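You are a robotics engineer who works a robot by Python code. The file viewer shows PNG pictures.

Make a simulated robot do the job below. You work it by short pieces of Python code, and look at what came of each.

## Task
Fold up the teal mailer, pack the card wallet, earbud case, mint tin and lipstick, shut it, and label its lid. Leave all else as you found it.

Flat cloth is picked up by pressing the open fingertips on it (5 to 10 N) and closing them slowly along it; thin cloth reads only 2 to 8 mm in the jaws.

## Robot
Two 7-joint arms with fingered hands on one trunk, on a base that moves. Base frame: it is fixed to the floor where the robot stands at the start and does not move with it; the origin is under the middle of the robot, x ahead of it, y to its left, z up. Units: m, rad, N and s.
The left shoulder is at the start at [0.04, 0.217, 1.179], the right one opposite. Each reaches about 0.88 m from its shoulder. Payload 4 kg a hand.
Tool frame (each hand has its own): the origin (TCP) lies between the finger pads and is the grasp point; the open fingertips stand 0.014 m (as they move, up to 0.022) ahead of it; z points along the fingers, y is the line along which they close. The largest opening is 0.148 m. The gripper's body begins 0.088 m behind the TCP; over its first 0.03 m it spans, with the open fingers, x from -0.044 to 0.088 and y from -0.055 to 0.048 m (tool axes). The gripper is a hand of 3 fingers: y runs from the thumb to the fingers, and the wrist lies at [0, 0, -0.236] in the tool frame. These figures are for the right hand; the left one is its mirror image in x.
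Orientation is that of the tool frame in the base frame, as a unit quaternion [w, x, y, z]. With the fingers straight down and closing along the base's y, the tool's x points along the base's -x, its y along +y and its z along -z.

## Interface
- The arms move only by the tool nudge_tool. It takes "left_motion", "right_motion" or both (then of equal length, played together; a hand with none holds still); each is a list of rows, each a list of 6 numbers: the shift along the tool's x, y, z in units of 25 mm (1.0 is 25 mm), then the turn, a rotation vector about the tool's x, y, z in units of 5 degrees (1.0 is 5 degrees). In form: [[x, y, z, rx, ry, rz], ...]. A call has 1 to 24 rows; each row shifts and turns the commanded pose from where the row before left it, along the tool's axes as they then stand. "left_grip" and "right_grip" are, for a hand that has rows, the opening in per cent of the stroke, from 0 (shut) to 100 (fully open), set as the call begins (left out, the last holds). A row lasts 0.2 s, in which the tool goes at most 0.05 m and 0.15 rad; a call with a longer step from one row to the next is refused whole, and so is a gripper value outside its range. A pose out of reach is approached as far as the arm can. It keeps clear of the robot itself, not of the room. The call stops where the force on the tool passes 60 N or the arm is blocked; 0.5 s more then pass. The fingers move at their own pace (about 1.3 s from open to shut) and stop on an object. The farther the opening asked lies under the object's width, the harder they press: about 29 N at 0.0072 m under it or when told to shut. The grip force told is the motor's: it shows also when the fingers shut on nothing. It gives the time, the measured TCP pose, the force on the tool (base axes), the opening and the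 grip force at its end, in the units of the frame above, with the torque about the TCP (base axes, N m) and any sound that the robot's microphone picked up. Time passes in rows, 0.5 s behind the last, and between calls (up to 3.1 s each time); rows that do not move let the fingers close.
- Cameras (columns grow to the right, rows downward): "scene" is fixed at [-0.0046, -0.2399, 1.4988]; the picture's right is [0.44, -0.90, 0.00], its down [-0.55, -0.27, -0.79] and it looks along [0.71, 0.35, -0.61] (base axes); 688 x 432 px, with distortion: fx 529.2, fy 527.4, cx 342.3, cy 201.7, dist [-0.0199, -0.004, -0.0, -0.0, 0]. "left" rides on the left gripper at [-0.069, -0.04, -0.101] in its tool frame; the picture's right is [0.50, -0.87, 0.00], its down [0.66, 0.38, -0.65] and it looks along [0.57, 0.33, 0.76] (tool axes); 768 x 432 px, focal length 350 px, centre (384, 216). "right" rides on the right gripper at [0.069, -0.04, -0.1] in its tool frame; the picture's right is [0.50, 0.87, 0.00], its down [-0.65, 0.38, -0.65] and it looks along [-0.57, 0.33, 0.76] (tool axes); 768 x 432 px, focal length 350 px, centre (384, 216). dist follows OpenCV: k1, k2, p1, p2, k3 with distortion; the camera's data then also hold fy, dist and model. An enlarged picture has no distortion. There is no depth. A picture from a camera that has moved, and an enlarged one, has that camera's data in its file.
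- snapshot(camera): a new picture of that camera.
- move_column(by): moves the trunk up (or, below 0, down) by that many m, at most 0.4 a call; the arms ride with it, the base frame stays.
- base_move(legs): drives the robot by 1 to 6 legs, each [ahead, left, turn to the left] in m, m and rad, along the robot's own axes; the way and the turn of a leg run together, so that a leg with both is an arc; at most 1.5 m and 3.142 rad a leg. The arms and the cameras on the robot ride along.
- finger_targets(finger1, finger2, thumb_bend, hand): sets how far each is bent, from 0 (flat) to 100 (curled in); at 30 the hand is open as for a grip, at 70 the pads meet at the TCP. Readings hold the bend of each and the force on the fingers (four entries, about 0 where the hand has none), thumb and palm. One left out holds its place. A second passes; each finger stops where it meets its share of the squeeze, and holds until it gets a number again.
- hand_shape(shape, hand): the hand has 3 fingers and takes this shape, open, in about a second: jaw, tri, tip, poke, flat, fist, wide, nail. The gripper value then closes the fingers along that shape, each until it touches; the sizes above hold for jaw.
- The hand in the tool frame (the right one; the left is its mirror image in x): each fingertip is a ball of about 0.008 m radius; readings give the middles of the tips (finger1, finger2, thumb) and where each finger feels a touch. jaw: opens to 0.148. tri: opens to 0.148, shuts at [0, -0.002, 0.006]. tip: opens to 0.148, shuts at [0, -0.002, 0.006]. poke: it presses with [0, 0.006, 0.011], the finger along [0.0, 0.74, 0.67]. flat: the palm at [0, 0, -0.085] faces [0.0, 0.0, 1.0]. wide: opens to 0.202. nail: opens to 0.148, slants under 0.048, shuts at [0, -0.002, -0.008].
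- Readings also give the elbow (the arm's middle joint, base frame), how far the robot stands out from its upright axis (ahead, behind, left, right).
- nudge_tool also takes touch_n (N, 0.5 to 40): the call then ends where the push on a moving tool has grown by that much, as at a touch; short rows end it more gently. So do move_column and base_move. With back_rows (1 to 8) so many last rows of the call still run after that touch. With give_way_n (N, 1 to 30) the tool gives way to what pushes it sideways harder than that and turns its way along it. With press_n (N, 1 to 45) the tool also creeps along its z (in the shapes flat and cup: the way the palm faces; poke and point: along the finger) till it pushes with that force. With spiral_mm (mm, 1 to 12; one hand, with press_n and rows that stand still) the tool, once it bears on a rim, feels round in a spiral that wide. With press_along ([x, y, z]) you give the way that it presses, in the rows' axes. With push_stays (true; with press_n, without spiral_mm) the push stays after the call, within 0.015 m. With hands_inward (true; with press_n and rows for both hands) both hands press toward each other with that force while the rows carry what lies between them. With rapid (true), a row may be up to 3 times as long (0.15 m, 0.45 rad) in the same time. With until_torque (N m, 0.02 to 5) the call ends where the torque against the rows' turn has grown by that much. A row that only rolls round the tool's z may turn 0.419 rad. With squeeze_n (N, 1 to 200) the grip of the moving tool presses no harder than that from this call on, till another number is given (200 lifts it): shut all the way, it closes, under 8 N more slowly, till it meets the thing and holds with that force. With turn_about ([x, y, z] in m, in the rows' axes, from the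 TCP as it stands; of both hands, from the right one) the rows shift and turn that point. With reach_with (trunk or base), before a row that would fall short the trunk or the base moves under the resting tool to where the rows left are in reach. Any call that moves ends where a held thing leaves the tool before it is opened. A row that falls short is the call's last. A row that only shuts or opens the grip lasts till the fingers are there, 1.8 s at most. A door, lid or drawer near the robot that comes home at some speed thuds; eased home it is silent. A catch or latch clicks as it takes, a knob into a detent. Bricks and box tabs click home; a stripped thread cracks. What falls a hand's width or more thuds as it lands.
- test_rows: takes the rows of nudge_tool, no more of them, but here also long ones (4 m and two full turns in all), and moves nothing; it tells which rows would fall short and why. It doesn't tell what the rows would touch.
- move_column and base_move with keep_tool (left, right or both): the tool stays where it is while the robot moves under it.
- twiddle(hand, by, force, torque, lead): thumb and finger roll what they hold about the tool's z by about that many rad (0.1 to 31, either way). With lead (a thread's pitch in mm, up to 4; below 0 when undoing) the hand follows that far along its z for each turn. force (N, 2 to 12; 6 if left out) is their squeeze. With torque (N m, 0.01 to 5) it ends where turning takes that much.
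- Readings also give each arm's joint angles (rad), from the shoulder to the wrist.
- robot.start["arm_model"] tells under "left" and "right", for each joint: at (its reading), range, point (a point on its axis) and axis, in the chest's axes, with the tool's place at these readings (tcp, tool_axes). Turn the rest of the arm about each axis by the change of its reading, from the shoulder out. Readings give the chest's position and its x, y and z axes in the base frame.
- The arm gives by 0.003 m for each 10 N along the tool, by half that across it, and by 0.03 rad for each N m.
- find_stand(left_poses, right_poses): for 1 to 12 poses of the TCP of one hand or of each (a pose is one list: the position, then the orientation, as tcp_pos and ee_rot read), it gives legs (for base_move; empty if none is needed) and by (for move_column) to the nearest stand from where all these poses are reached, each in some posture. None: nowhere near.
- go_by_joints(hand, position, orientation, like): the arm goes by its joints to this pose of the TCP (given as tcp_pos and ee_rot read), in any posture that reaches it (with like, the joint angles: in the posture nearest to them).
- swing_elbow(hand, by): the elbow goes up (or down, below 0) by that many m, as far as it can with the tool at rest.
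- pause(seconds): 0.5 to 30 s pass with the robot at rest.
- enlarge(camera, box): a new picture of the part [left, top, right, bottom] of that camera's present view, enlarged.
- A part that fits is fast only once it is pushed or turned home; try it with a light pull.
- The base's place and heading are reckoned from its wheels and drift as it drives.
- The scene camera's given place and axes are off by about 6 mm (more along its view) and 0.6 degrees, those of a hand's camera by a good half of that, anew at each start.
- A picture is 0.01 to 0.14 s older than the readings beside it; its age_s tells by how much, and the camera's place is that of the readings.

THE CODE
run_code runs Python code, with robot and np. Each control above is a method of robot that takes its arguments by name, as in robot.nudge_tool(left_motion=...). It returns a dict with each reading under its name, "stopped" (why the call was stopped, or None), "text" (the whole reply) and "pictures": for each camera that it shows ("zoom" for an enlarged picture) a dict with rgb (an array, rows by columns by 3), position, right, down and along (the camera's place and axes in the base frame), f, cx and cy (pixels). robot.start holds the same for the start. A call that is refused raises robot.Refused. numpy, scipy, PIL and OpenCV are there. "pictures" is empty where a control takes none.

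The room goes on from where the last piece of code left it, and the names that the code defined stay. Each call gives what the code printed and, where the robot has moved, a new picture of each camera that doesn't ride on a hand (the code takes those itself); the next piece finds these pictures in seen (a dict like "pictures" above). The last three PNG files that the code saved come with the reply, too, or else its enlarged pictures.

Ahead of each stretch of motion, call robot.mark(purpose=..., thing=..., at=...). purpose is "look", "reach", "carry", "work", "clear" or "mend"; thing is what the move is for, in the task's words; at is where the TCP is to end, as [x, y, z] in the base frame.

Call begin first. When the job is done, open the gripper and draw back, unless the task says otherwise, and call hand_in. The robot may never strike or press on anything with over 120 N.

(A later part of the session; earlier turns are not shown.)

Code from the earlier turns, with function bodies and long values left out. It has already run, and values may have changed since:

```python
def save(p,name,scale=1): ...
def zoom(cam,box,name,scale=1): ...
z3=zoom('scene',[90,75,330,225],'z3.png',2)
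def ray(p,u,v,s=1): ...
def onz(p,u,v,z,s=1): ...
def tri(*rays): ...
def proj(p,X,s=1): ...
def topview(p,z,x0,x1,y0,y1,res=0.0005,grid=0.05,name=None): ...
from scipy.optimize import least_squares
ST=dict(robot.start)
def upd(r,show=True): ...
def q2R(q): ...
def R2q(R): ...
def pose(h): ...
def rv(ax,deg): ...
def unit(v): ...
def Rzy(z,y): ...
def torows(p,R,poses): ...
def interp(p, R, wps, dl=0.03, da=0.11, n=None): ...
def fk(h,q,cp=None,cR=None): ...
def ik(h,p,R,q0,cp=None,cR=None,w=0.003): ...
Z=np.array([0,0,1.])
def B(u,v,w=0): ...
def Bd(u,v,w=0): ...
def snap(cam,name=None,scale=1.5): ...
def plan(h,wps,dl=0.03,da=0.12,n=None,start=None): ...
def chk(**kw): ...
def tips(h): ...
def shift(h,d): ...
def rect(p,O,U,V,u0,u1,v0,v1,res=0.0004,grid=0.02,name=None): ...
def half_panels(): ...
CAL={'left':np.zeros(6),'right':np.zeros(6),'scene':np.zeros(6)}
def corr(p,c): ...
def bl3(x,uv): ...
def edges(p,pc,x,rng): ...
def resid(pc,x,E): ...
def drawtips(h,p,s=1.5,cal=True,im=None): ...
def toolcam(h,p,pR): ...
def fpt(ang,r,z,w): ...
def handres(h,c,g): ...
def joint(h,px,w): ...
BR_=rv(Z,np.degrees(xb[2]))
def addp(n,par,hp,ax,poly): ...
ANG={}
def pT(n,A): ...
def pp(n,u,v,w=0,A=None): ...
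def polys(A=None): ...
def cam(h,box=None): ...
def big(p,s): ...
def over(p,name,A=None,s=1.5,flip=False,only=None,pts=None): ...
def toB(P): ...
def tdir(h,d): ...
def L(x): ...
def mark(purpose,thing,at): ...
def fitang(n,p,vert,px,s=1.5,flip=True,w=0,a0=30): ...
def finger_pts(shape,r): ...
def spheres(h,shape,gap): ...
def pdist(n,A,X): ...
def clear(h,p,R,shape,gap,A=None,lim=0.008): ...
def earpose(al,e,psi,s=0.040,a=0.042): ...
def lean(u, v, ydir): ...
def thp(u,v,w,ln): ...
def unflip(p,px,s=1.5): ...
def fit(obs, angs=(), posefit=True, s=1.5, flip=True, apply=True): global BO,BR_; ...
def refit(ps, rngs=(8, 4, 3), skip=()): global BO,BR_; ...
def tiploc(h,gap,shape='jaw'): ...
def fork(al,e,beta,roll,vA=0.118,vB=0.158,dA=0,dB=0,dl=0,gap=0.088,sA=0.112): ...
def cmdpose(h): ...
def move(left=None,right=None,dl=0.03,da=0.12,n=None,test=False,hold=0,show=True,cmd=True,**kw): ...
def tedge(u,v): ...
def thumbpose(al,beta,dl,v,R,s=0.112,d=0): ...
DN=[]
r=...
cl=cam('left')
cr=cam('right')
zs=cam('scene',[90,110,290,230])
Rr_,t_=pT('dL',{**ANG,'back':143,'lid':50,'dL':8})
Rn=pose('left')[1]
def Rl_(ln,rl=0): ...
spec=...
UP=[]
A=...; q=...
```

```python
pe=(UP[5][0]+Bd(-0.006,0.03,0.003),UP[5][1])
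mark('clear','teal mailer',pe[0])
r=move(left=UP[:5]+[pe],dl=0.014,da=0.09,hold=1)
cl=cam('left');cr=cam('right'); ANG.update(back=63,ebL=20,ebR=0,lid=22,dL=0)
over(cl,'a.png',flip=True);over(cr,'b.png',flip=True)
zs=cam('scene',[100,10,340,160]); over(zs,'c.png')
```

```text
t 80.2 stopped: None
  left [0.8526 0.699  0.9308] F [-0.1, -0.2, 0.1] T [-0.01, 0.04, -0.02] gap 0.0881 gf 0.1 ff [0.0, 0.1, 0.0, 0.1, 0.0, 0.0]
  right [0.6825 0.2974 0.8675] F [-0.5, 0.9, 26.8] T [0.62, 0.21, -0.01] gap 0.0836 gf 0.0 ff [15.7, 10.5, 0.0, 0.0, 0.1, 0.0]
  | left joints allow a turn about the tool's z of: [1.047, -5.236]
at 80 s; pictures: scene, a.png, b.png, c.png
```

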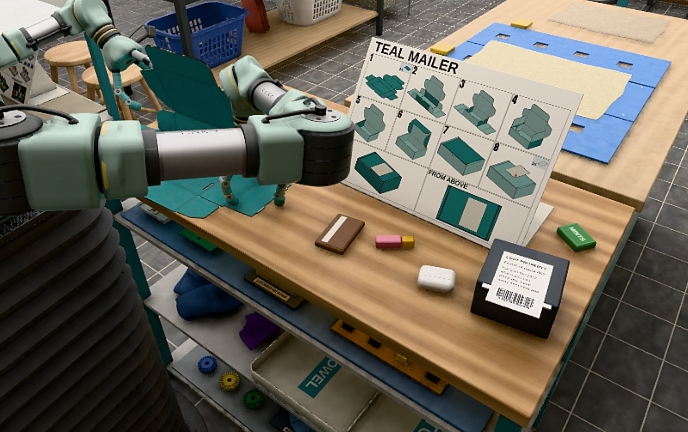

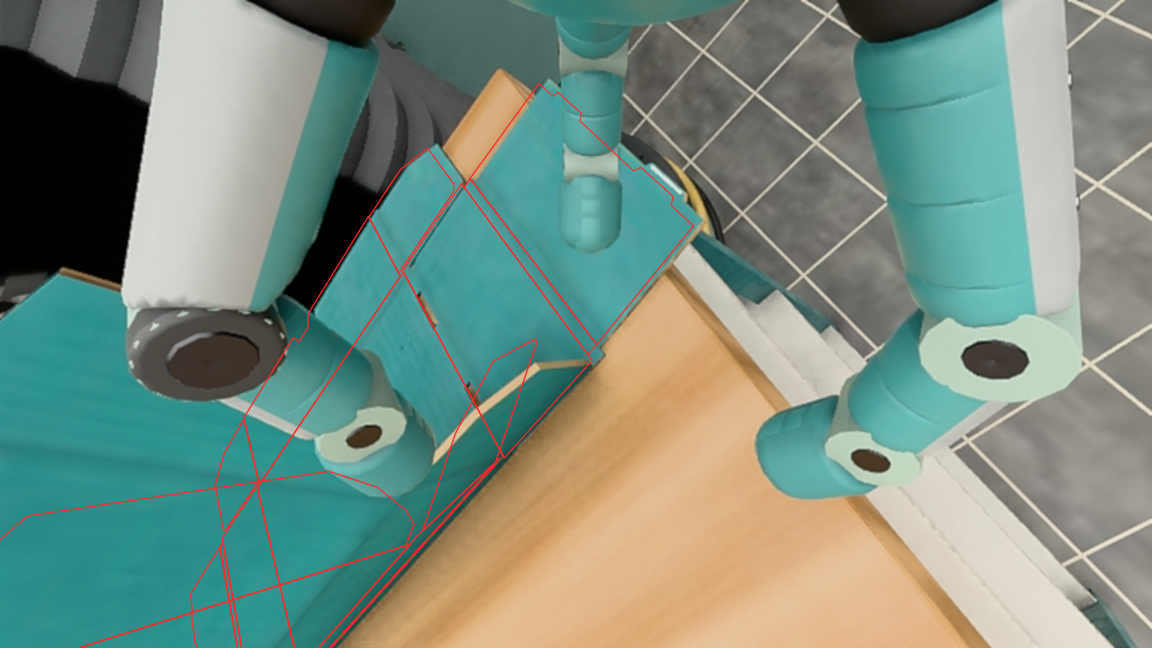

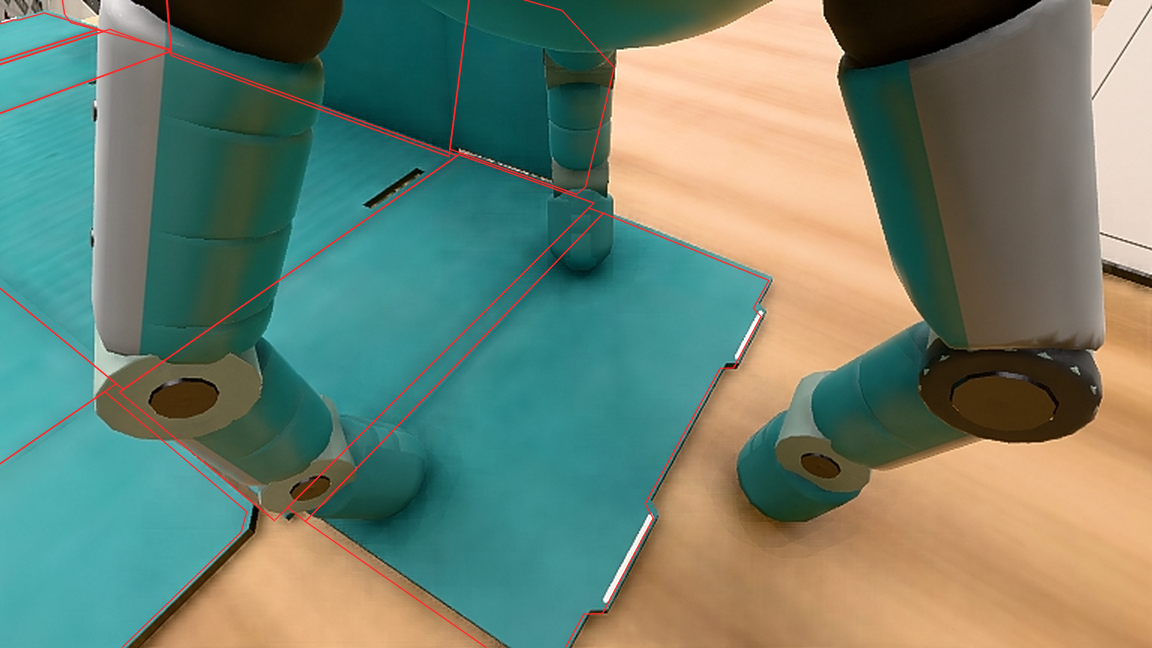

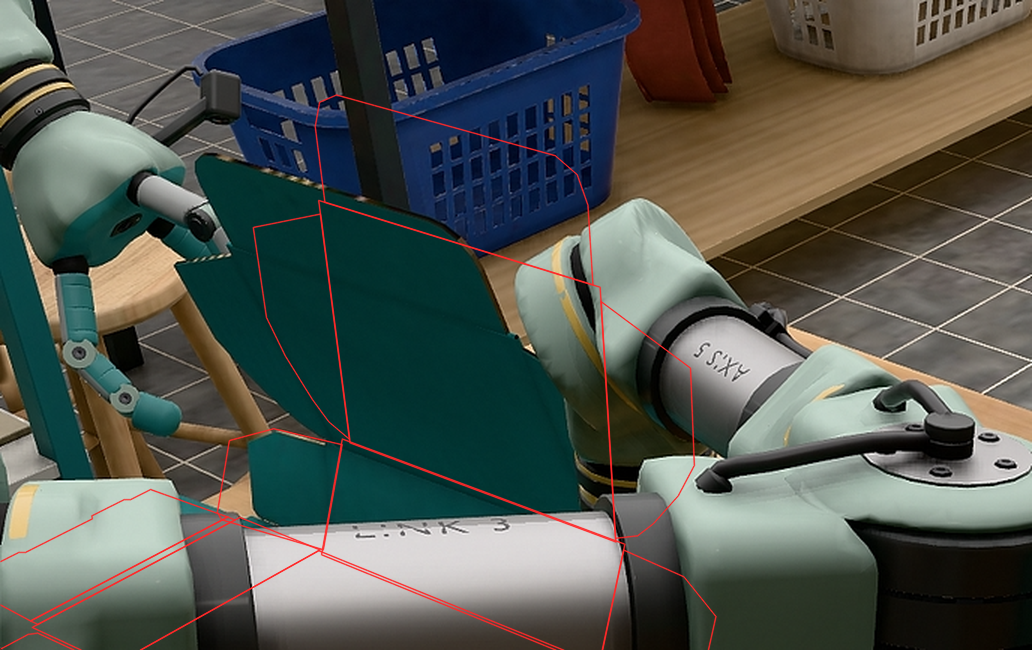

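```python
x0=np.array([0.7439,0.4936,-0.1086,1.0235])
ptsS={(67.5+1,-101):(957,484),(-68.5,-102):(706,667),(-68.5,-169):(852,722),(-62,-236.5):(1017,776),(62,-236.5):(1227,599),(-130,-101):(582,756),(-114,-165):(754,790),(114,-165):(1152,478),(264,-95):(1226,269),(264,95):(888,160),(238,-149):(1297,328),(238,149):(757,153),(-114,165):(99,502),(-62,236.5):(88,391),(-49.5,99.3):(348,473),(-21.5,99.3):(403,442),(21.5,99.3):(485,391),(49.5,99.3):(536,364),(49.5,-99.3):(912,505),(21.5,-99.3):(865,537),(133,-95):(1040,404)}
UV=np.array(list(ptsS.keys()))/1000; PX=np.array(list(ptsS.values()),float)
f=lambda c:np.r_[((proj(corr(z3,c),bl3(x0,UV),2)-PX)/3).ravel(),c[:3]/0.01,c[3:]/0.01]
s=least_squares(f,np.zeros(6),x_scale=0.01,loss='soft_l1'); CAL['scene']=s.x; print(s.x,(s.fun[:-6]*3).round(0))
zs=cam('scene',[100,10,340,160])
def ufl(p,px): return tuple(unflip(p,px))
ANG.update(back=70,ebL=0,lid=48)
fit([(cr,'iR',(62,-236.5),(772,276)),(cr,'iR',(24,-239.5),(736,363)),(cr,'iR',(-46,-239.5),(605,607)),(cr,'floor',(49.5,-99.3),(421,170)),(cr,'floor',(21.5,-99.3),(368,206)),
 (cl,'iL',(-62,236.5),(549,79)),(cl,'iL',(62,236.5),(703,221)),(cl,'efL',(-114,165),(437,144)),(cl,'floor',(-49.5,99.3),(420,292)),(cl,'floor',(-21.5,99.3),(437,325)),
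 (cl,'ebL',(114,165,-1.5),(538,367)),(cl,'ebL',(127,141,-1.5),(478,410)),(cl,'dL',(238,149,-3),(60,275)),
 (zs,'dL',(238,149),ufl(zs,(175,263))),(zs,'lid',(264,95),ufl(zs,(229,252))),(zs,'lid',(264,-95),ufl(zs,(513,336))),(zs,'back',(132,98),ufl(zs,(330,443))),(zs,'ebL',(114,165),ufl(zs,(250,440)))],angs=('back','ebL','lid','dL'))
over(cl,'a.png',flip=True);over(zs,'c.png')
```

```text
[-0.0217 -0.0027 -0.0083 -0.004   0.0119  0.0046] [-8. -1. -0. -4. -1.  2.  0.  2.  1. -0. -3. -3. -1. -0.  1. -2.  1. -1. -2.  0.  1.  0.  0.  0. -0.  1. -1. -0.  2.  2.  2. -0.  1.  2.  0. -1.  2. -0.  1.
  3. -0.  0.]
shift [1.7 2. ] yaw 0.11 {'back': np.float64(75.2), 'ebL': np.float64(2.2), 'lid': np.float64(33.9), 'dL': np.float64(5.0)} res [  9.   2.   8.   4.   7.   9.   6.   1.   6.   1.   7.  -1.   4.  -1.   7.  -2.   9.  -4.   8.  -5.   8.  -4.   9. -16.   9.   3.  -2.   9.  -1.  -3.   5.
   7.   7.  -3.  -3.   1.] BO [0.7196 0.5103 0.8545] hd -7.2
at 80 s; pictures: a.png, c.png
```

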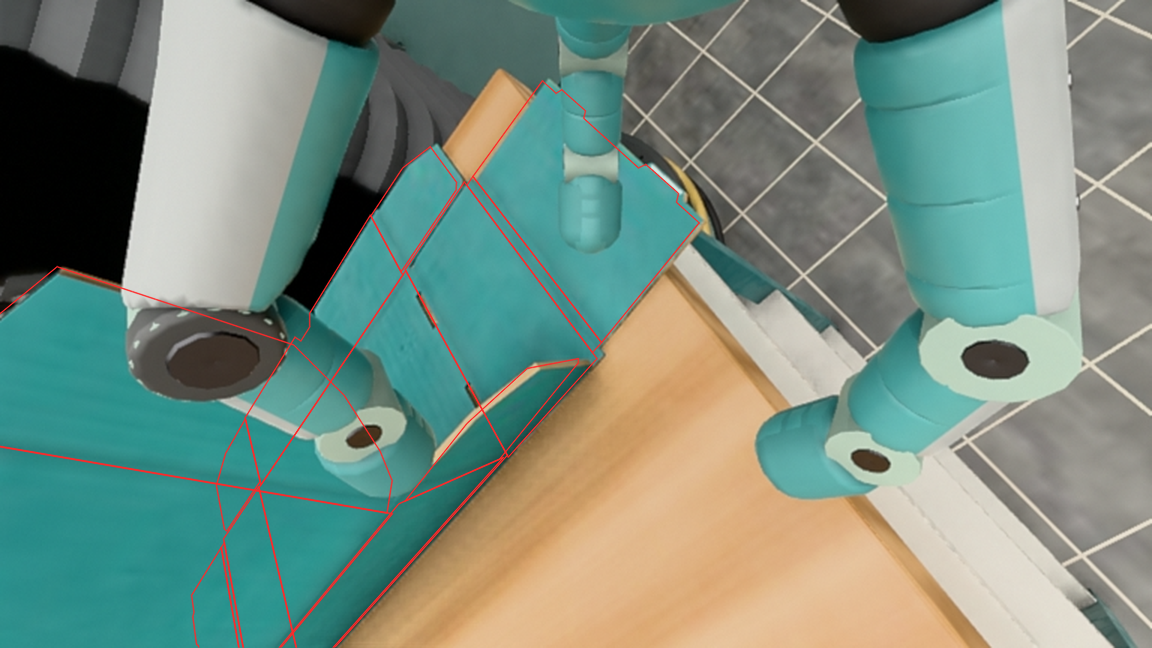

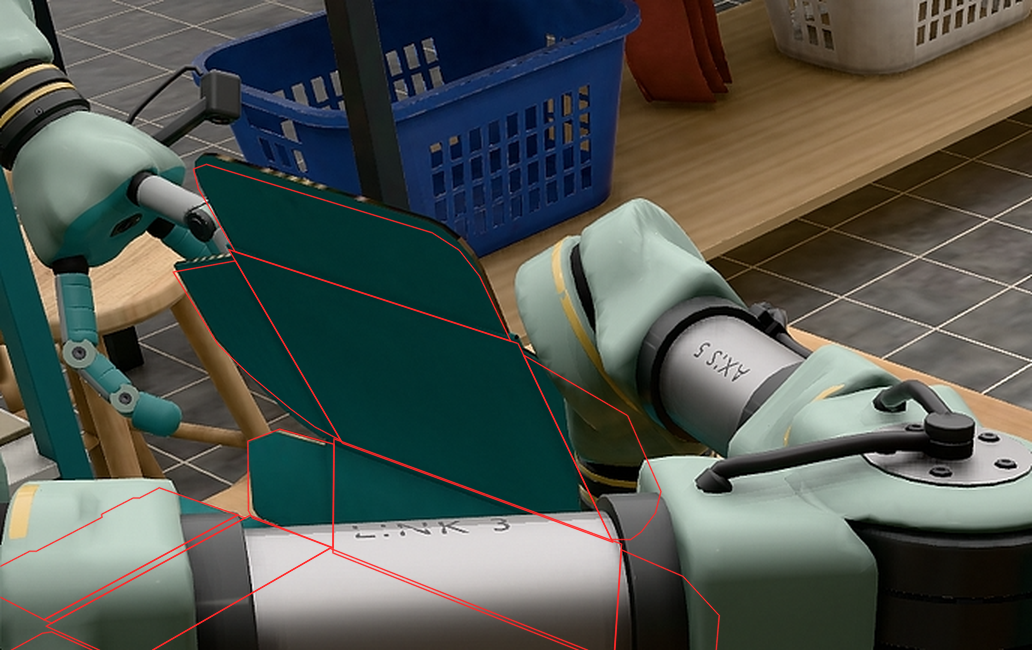

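```python
def frame2(a,b,n,ta,tb,tc,roll=0):
    e1=unit(b-a); e2=unit(n-e1*(n@e1)); e2=rv(e1,roll)@e2
    t1=unit(tb-ta); t2=tc-ta; t2=unit(t2-t1*(t2@t1))
    R=np.stack([e1,e2,np.cross(e1,e2)],1)@np.stack([t1,t2,np.cross(t1,t2)],1).T
    return a-R@ta,R
GL=0.120
def lidpose(al,be,dP=0,dQ=0,roll=0,vP=0.096,vQ=0.082,sP=0.054):
    A={**ANG,'back':al,'lid':be}
    f1,f2,th=tiploc('left',GL); d=np.linalg.norm(f1-th)
    a=pp('back',0.069+sP,vP,-0.011-dP,A); Rr_,t_=pT('lid',A)
    ss=np.linspace(0.1,0.2,300); bb=np.stack([0.069+ss,np.full(300,vQ),np.full(300,0.008+dQ)],1)@Rr_.T+t_
    i=np.argmin(abs(np.linalg.norm(bb-a,axis=1)-d))
    return frame2(a,bb[i],Rr_[:,2],f1,th,f2,roll)+(ss[i],)
q=np.array(ST['left_joint angles'])
for al,be,dP,dQ,roll in [(75,34,0.005,0.008,0),(75,34,0.005,0.008,10),(75,34,0.005,0.008,-10),(75,15,0,0,0),(75,-5,0,0,0),(75,-25,0,0,0),(75,-42,0,0,0),(75,-42,0,0,8),(75,-42,0,0,-8)]:
    p,R,sQ=lidpose(al,be,dP,dQ,roll); q,er=ik('left',p,R,q); A={'back':al,'lid':be}
    print(be,roll,round(sQ,3),toB(p),BR_.T@R[:,2],q.round(2),round(er,4),clear('left',p,R,'jaw',GL,A))
```

```text
34 0 0.163 [0.0378 0.0958 0.081 ] [ 0.0395 -0.9926 -0.1146] [ 0.61  0.55 -0.46  1.37 -1.49  1.57 -1.82] 0.0001 ['back/f1.tip 4', 'lid/th.tip 8', 'ebL/f1.prox -1', 'dL/th.prox0 1']
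34 10 0.163 [0.0376 0.0898 0.0801] [ 0.189  -0.9816 -0.0258] [ 0.46  0.52 -0.34  1.5  -1.47  1.38 -1.72] 0.0 ['back/f1.tip 3', 'lid/th.tip0 8', 'ebL/f1.prox -10']
34 -10 0.163 [0.039  0.1015 0.0825] [-0.1113 -0.9735 -0.2   ] [ 0.77  0.56 -0.59  1.22 -1.55  1.78 -1.94] 0.0001 ['back/f1.tip 5', 'lid/th.tip 5', 'ebL/f1.mid0 5', 'dL/th.prox -9']
15 0 0.168 [0.0506 0.0955 0.1024] [ 0.     -0.9928 -0.1199] [ 0.7   0.54 -0.49  1.31 -1.51  1.64 -1.44] 0.0001 ['back/f1.tip -0', 'lid/th.tip -0', 'ebL/f1.mid -3', 'dL/th.prox0 -6']
-5 0 0.17 [0.0693 0.0957 0.1125] [-0.0412 -0.9927 -0.1132] [ 0.8   0.51 -0.54  1.16 -1.51  1.73 -1.22] 0.0 ['back/f1.tip -0', 'lid/th.tip -0', 'ebL/f1.mid -1', 'dL/th.prox0 -7']
-25 0 0.174 [0.0908 0.0958 0.1165] [-0.0778 -0.9926 -0.0927] [ 0.91  0.46 -0.61  0.95 -1.51  1.85 -1.04] 0.0 ['back/f1.tip 0', 'lid/th.tip -0', 'ebL/f1.tip 0', 'dL/th.prox0 -6']
-42 0 0.178 [0.11   0.0958 0.1141] [-0.1021 -0.9926 -0.0663] [ 1.01  0.39 -0.68  0.69 -1.53  1.99 -0.96] 0.0001 ['back/f1.tip0 0', 'lid/th.tip -0', 'ebL/f1.tip 0', 'dL/th.mid -5']
-42 8 0.178 [0.1092 0.0911 0.1141] [-0.0028 -0.9864 -0.1641] [ 0.91  0.45 -0.58  0.99 -1.57  1.75 -0.66] 0.0001 ['back/f1.tip -1', 'lid/th.tip0 -0', 'ebL/f1.mid -2', 'dL/th.tip 2']
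-42 -8 0.178 [0.1113 0.1004 0.1136] [-0.1994 -0.9794  0.0328] [ 1.16  0.26 -0.81  0.22 -1.67  2.39 -1.43] 0.0074 ['back/f1.tip0 -0', 'lid/th.tip -2', 'ebL/f1.tip 1', 'dL/th.mid -10']
at 80 s; pictures: none, as the robot has not moved
```

```python
pe,Re2,_=lidpose(75,34,0.007,0.013,1,vQ=0.088)
pl,Rl=pose('left')
w_in=[(pe+Bd(0.012,0.092,0.0),Re2),(pe+Bd(0,0.07,0),Re2),(pe,Re2)]
for p,R in interp(pl,Rl,w_in,n=12): print(toB(p),clear('left',p,R,'jaw',GL))
move(left=w_in,dl=0.016,da=0.1,test=True)
```

```text
[0.101  0.2022 0.0764] []
[0.0937 0.2004 0.0765] []
[0.0865 0.1987 0.0765] []
[0.0792 0.197  0.0766] []
[0.072  0.1953 0.0767] []
[0.0647 0.1935 0.0768] []
[0.0574 0.1918 0.0768] []
[0.0502 0.1901 0.0769] []
[0.0389 0.1698 0.0769] []
[0.0379 0.1461 0.0769] ['ebL/f1.tip 7', 'dL/th.tip 8']
[0.0379 0.122  0.0769] ['ebL/f1.mid 5', 'dL/th.mid 7']
[0.0379 0.098  0.0769] ['back/f1.tip 7', 'ebL/f1.prox -1', 'dL/th.prox0 7']
rows 14
TEST: every row is in reach
left fingertips at the last pose, as now bent (base frame): [[0.815, 0.593, 0.908], [0.726, 0.601, 0.902], [0.766, 0.593, 0.982]]
at 80 s; pictures: scene
```

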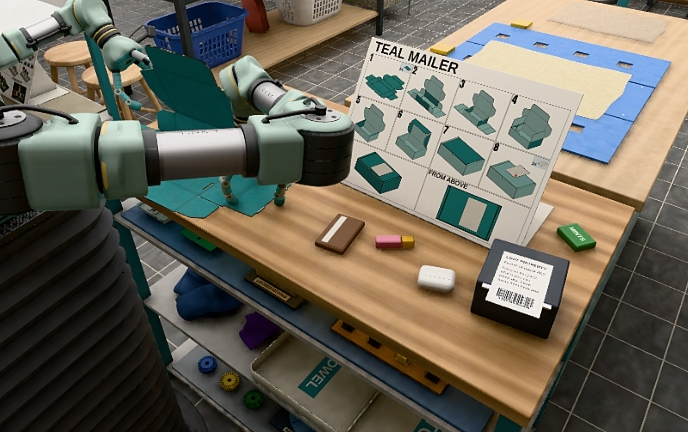

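```python
mark('work','teal mailer',pose('right')[0])
r=upd(robot.nudge_tool(right_motion=[[0]*6]*1,press_n=35,press_along=tdir('right',-Z),push_stays=True),False)
mark('reach','teal mailer',pe)
r=move(left=w_in,dl=0.016,da=0.1,left_grip=81)
cl=cam('left');cr=cam('right')
over(cl,'a.png',flip=True);over(cr,'b.png',flip=True); print(toB(tips('left')),toB(tips('right')))
```

```text
t 84.4 stopped: None
  left [0.7677 0.602  0.9295] F [0.4, -0.4, -0.3] T [0.01, 0.01, 0.02] gap 0.1178 gf 0.3 ff [0.0, 0.0, 0.1, 0.0, 0.0, 0.0]
  right [0.6864 0.2964 0.8668] F [0.2, -0.9, 36.4] T [0.82, 0.32, -0.05] gap 0.084 gf 0.0 ff [22.6, 13.2, 0.1, 0.1, 0.1, 0.0]
  | left joints allow a turn about the tool's z of: [1.047, -5.061]
[[ 0.0978  0.0953  0.044 ]
 [-0.0203  0.0912  0.0378]
 [ 0.0319  0.087   0.1424]] [[-0.0515 -0.1932  0.007 ]
 [ 0.0354 -0.1897  0.0074]
 [-0.0044 -0.2663  0.005 ]]
at 84 s; pictures: scene, a.png, b.png
```

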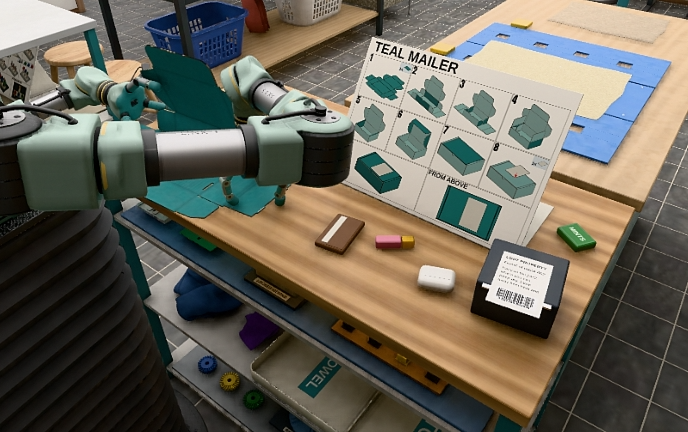

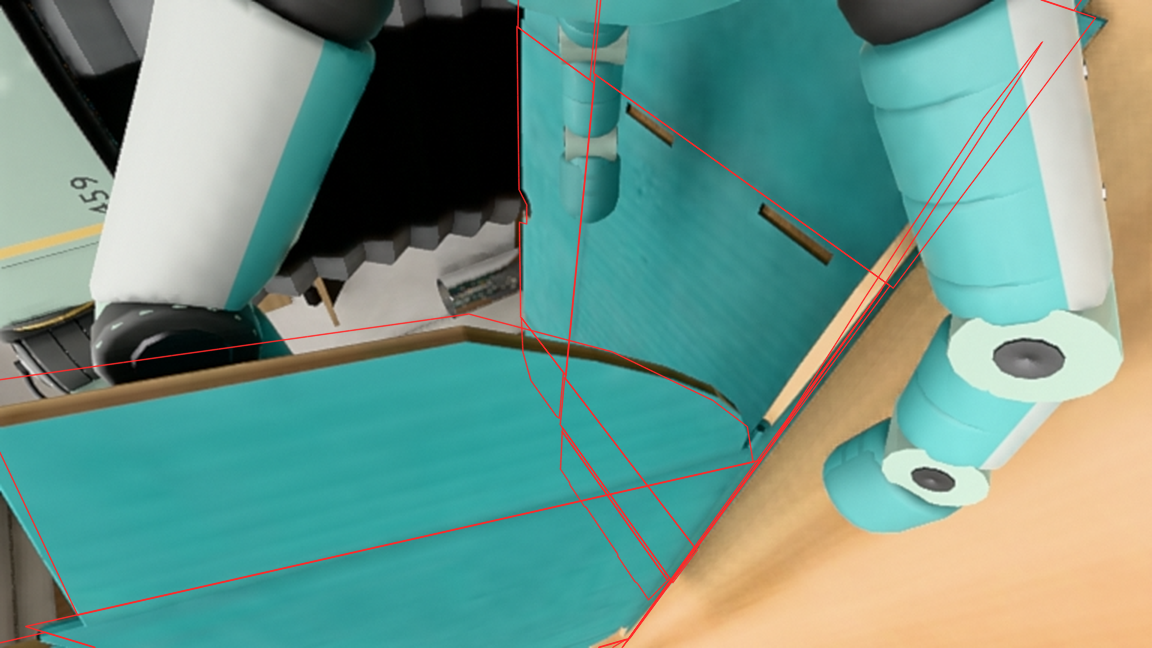

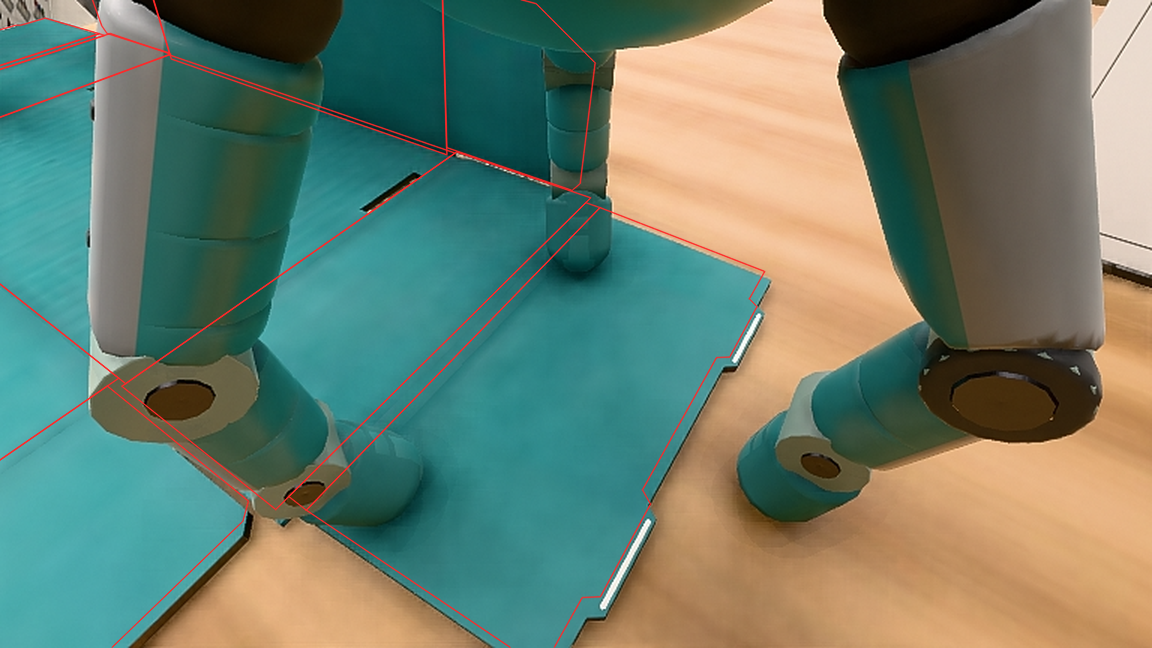

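```python
W1=[lidpose(77,be,0,0,rl,vQ=0.088)[:2] for be,rl in[(28,2),(10,3),(-8,4),(-22,6)]]
mark('work','teal mailer',W1[-1][0])
r=move(left=W1,dl=0.01,da=0.08,hold=1)
cl=cam('left');cr=cam('right'); A={'back':77,'lid':-22,'dL':0}
over(cl,'a.png',A,flip=True);over(cr,'b.png',A,flip=True); zs=cam('scene',[100,10,340,160]); over(zs,'c.png',A)
```

```text
t 87.8 stopped: None
  left [0.8136 0.5936 0.9714] F [3.1, -0.6, -0.4] T [0.0, -0.3, -0.07] gap 0.1195 gf 0.2 ff [3.6, 0.1, 0.0, 0.0, 1.0, 0.0]
  right [0.6863 0.2962 0.8663] F [0.4, -1.7, 34.6] T [0.81, 0.38, 0.0] gap 0.084 gf 0.1 ff [22.5, 12.6, 0.0, 0.0, 0.0, 0.0]
  | left joints allow a turn about the tool's z of: [2.094, -4.887]
at 88 s; pictures: scene, a.png, b.png, c.png
```

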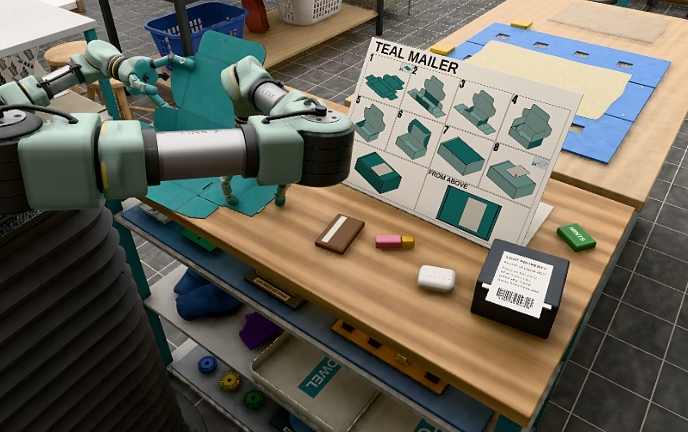

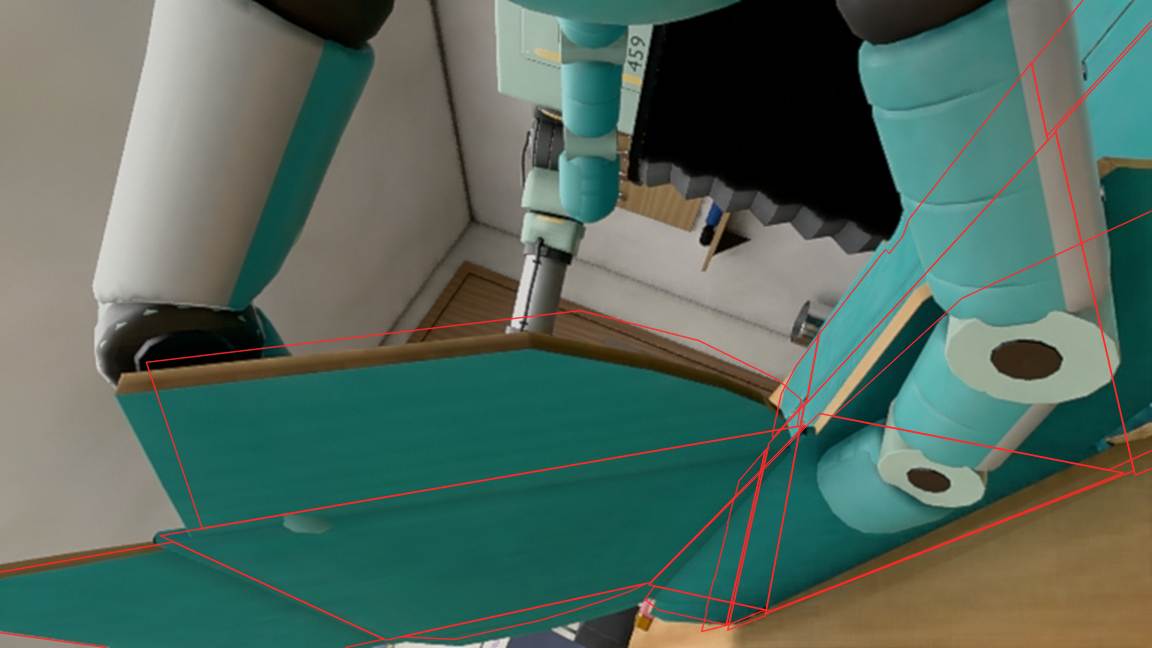

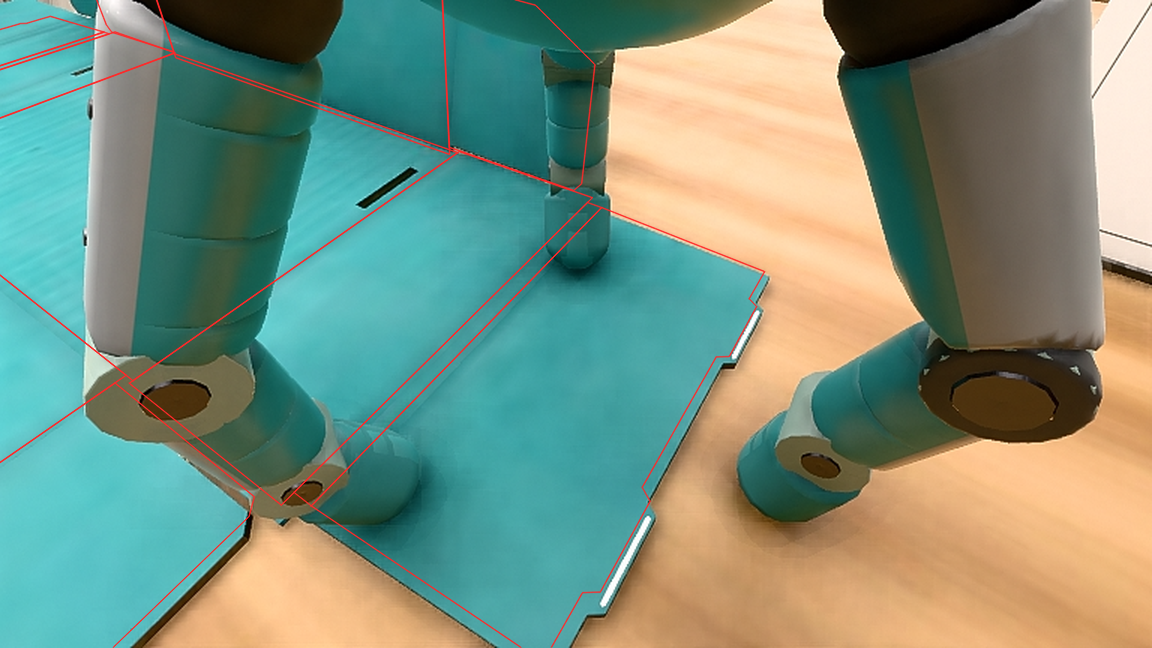

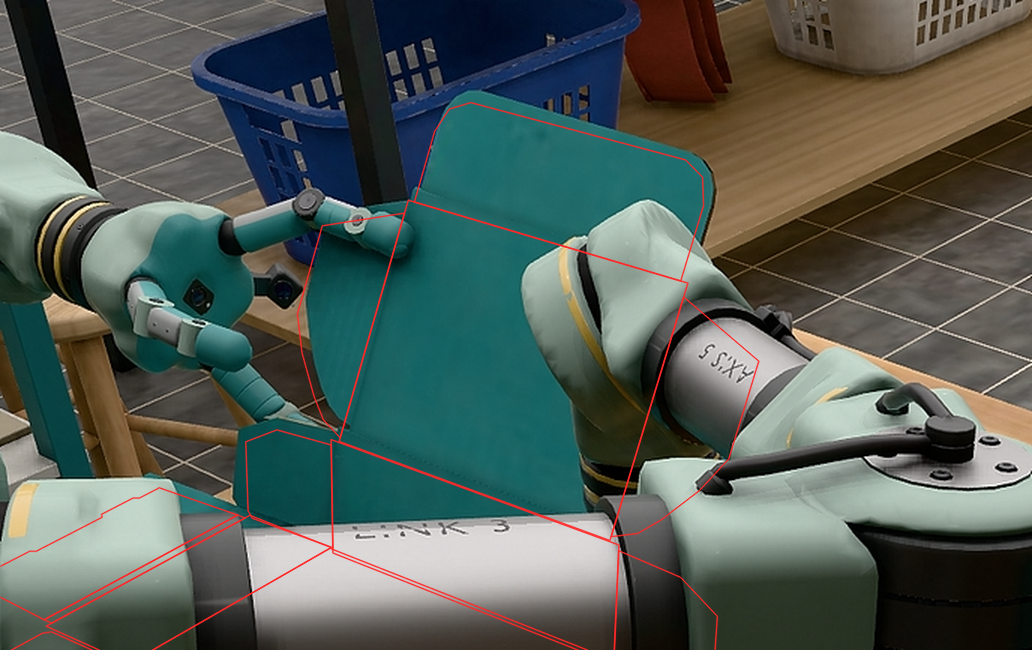

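```python
W2=[lidpose(77,be,0,0,rl,vQ=0.088)[:2] for be,rl in[(-33,7),(-43,8)]]
mark('work','teal mailer',W2[-1][0])
r=move(left=W2,dl=0.01,da=0.08,hold=10)
W3=[lidpose(77,-22,0,0,6,vQ=0.088)[:2],lidpose(76,0,0.005,0.006,3,vQ=0.088)[:2]]
mark('clear','teal mailer',W3[-1][0])
r=move(left=W3,dl=0.014,da=0.1,hold=1)
cl=cam('left'); A={'back':75,'lid':-6,'dL':0}
over(cl,'a.png',A,flip=True); zs=cam('scene',[100,10,340,160]); over(zs,'c.png',A)
```

```text
t 91.0 stopped: None
  left [0.8381 0.5901 0.97  ] F [3.8, 0.2, -0.1] T [0.04, -0.4, -0.06] gap 0.1203 gf 0.1 ff [4.9, 0.1, 0.0, 0.0, 1.3, 0.0]
  right [0.6864 0.2967 0.8664] F [1.5, -0.6, 34.5] T [0.85, 0.38, 0.22] gap 0.0843 gf 0.1 ff [22.4, 12.6, 0.0, 0.1, 0.0, 0.1]
  | left joints allow a turn about the tool's z of: [2.269, -3.665]
t 93.4 stopped: None
  left [0.7921 0.5982 0.962 ] F [0.4, 1.0, -0.4] T [0.0, -0.01, -0.05] gap 0.1194 gf 0.1 ff [0.1, 0.0, 0.1, 0.0, 0.0, 0.0]
  right [0.6866 0.2966 0.8664] F [1.9, -1.7, 34.5] T [0.81, 0.45, 0.25] gap 0.0851 gf 0.1 ff [23.3, 11.5, 0.1, 0.0, 0.0, 0.0]
  | left joints allow a turn about the tool's z of: [1.571, -4.363]
at 93 s; pictures: scene, a.png, c.png
```

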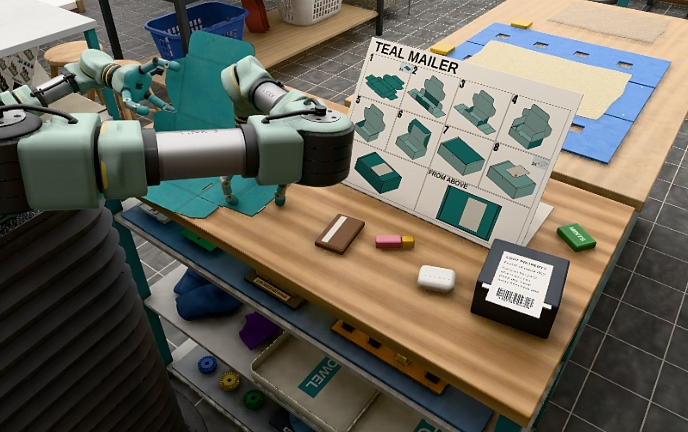

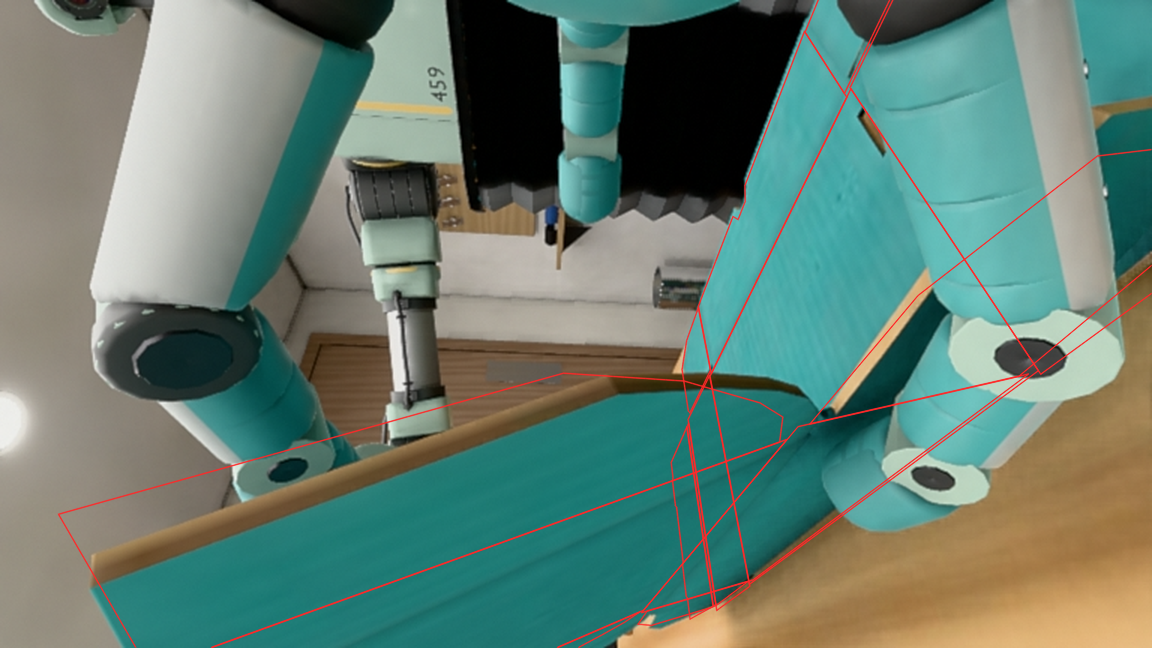

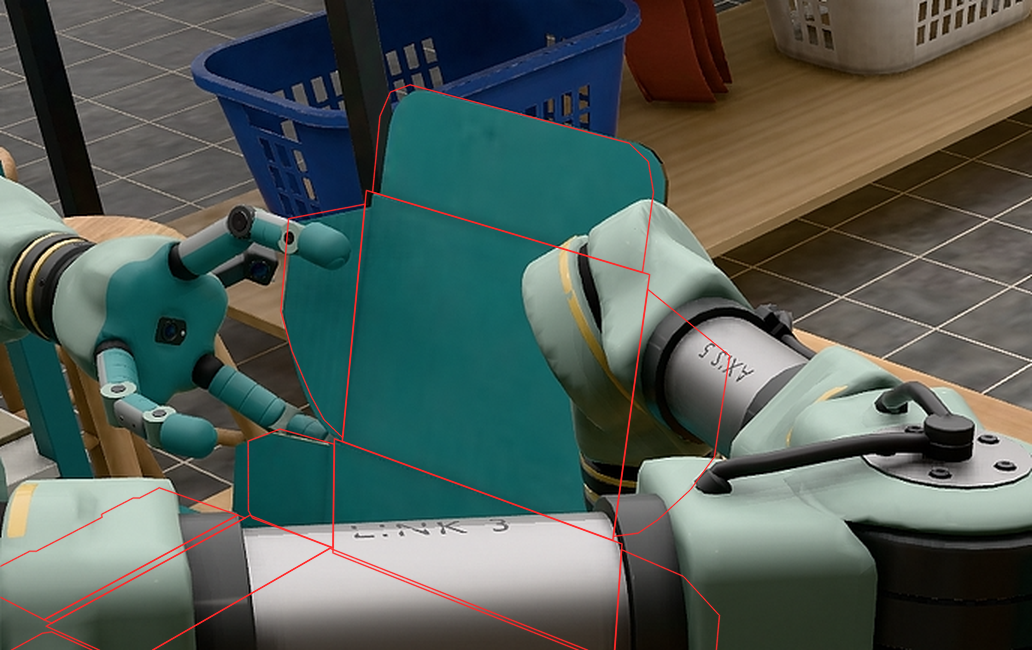

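```python
ANG.update(back=71,lid=-6,dL=0,ebL=12)
fit([(cl,'floor',(-49.5,99.3),(863,113)),(cl,'floor',(-21.5,99.3),(884,152)),(cl,'dL',(238,149,0),(93,555)),(cl,'dL',(189,149,0),(611,378)),(cl,'back',(132,101,-1.5),(828,413)),(cl,'ebL',(114,165,-1.5),(1100,113)),
 (zs,'lid',(264,95),ufl(zs,(376,197))),(zs,'ebL',(114,165),ufl(zs,(236,447))),(zs,'back',(132,98),ufl(zs,(336,444)))],angs=('back','ebL','lid'),posefit=False)
pl,Rl=pose('left'); FT=np.array(ST['left_fingertips']); print(toB(tips('left')))
def earball(n,al,e,s=0.03,a=0.049,d=0):
    wall='back' if n[1]=='b' else 'front'; su=1 if wall=='back' else -1; sv=1 if n[2]=='L' else -1
    return pp(n,su*(0.069+s),sv*(0.1032+a),-0.011-d,{wall:al,n:e})
spec=[(71,12,0.035,0.05,0.008),(78,25,0.032,0.05,0),(82,45,0.03,0.049,0),(80,70,0.028,0.049,0),(75,92,0.028,0.049,0),(70,115,0.028,0.05,0),(66,138,0.028,0.051,0)]
EB=[]; q=np.array(ST['left_joint angles'])
for i,(al,e,s_,a_,d) in enumerate(spec):
    R=rv(Bd(1,0),min(i*3,12))@Rl; b=earball('ebL',al,e,s_,a_,d); p=b-R@FT[0]; EB.append((p,R)); q,er=ik('left',p,R,q)
    print(al,e,toB(b),BR_.T@R[:,2],q.round(2),round(er,4),clear('left',p,R,'jaw',GL,{'back':al,'ebL':e}))
for p,R in interp(pl,Rl,EB[:1],n=4): print(clear('left',p,R,'jaw',GL))
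```

```text
shift [-0.  0.] yaw 0.01 {'back': np.float64(81.1), 'ebL': np.float64(2.1), 'lid': np.float64(-18.6)} res [  4. -11.  -2. -15.  25.  -8.  39.  11.  41.   9.  20. -28.   1.  -3.   5.  -4.  -8.  -1.] BO [0.7196 0.5103 0.8545] hd -7.2
[[ 0.0935  0.0953  0.0485]
 [-0.0065  0.0882  0.1078]
 [ 0.0955  0.0875  0.1665]]
71 12 [0.0867 0.1557 0.0294] [ 0.0356 -0.9967 -0.0726] [ 0.7   0.62 -0.52  1.15 -1.39  1.72 -1.5 ] 0.0 []
78 25 [0.0634 0.1525 0.0324] [ 0.0356 -0.9916 -0.1246] [ 0.64  0.67 -0.49  1.33 -1.4   1.64 -1.38] 0.0 ['ebL/f1.tip0 2']
82 45 [0.0455 0.1446 0.0321] [ 0.0356 -0.9837 -0.1764] [ 0.59  0.7  -0.48  1.47 -1.43  1.57 -1.27] 0.0 ['ebL/f1.tip0 2']
80 70 [0.0317 0.1289 0.0335] [ 0.0356 -0.9731 -0.2276] [ 0.57  0.71 -0.48  1.59 -1.48  1.49 -1.15] 0.0 ['ebL/f1.tip0 1']
75 92 [0.0286 0.111  0.0383] [ 0.0356 -0.9599 -0.2782] [ 0.59  0.7  -0.51  1.66 -1.54  1.45 -1.03] 0.0 ['ebL/f1.tip0 1']
70 115 [0.0322 0.0907 0.0417] [ 0.0356 -0.9599 -0.2782] [ 0.61  0.66 -0.53  1.68 -1.57  1.42 -0.98] 0.0 ['ebL/f1.tip0 -0']
66 138 [0.0428 0.0717 0.0408] [ 0.0356 -0.9599 -0.2782] [ 0.64  0.61 -0.55  1.65 -1.6   1.41 -0.96] 0.0 ['ebL/f1.tip0 -1']
['ebL/f1.mid 4']
['ebL/f1.mid 4']
['ebL/f1.mid0 5']
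['ebL/f1.tip 6']
at 93 s; pictures: none, as the robot has not moved
```

```python
cr=cam('right'); ANG.update(back=72,lid=-8,ebL=10)
fit([(cl,'floor',(-49.5,99.3),(863,113)),(cl,'floor',(-21.5,99.3),(884,152)),(cl,'dL',(238,149,0),(93,555)),(cl,'dL',(189,149,0),(611,378)),(cl,'back',(132,101,-1.5),(828,413)),(cl,'ebL',(114,165,-1.5),(1100,113)),
 (zs,'lid',(264,95),ufl(zs,(376,197))),(zs,'ebL',(114,165),ufl(zs,(236,447))),(zs,'back',(132,98),ufl(zs,(336,444)))],angs=('back','ebL','lid','dL'))
over(cl,'a.png',flip=True); over(cr,'b.png',flip=True); over(zs,'c.png')
```

```text
shift [-11.7   3. ] yaw 0.52 {'back': np.float64(64.7), 'ebL': np.float64(4.1), 'lid': np.float64(1.1), 'dL': np.float64(-0.9)} res [13.  8.  9.  8.  6. -1. -3.  4.  7. -7.  2. -6. -4.  1. -0. -0. -2.  2.] BO [0.7079 0.5133 0.8545] hd -6.68
at 93 s; pictures: a.png, b.png, c.png
```

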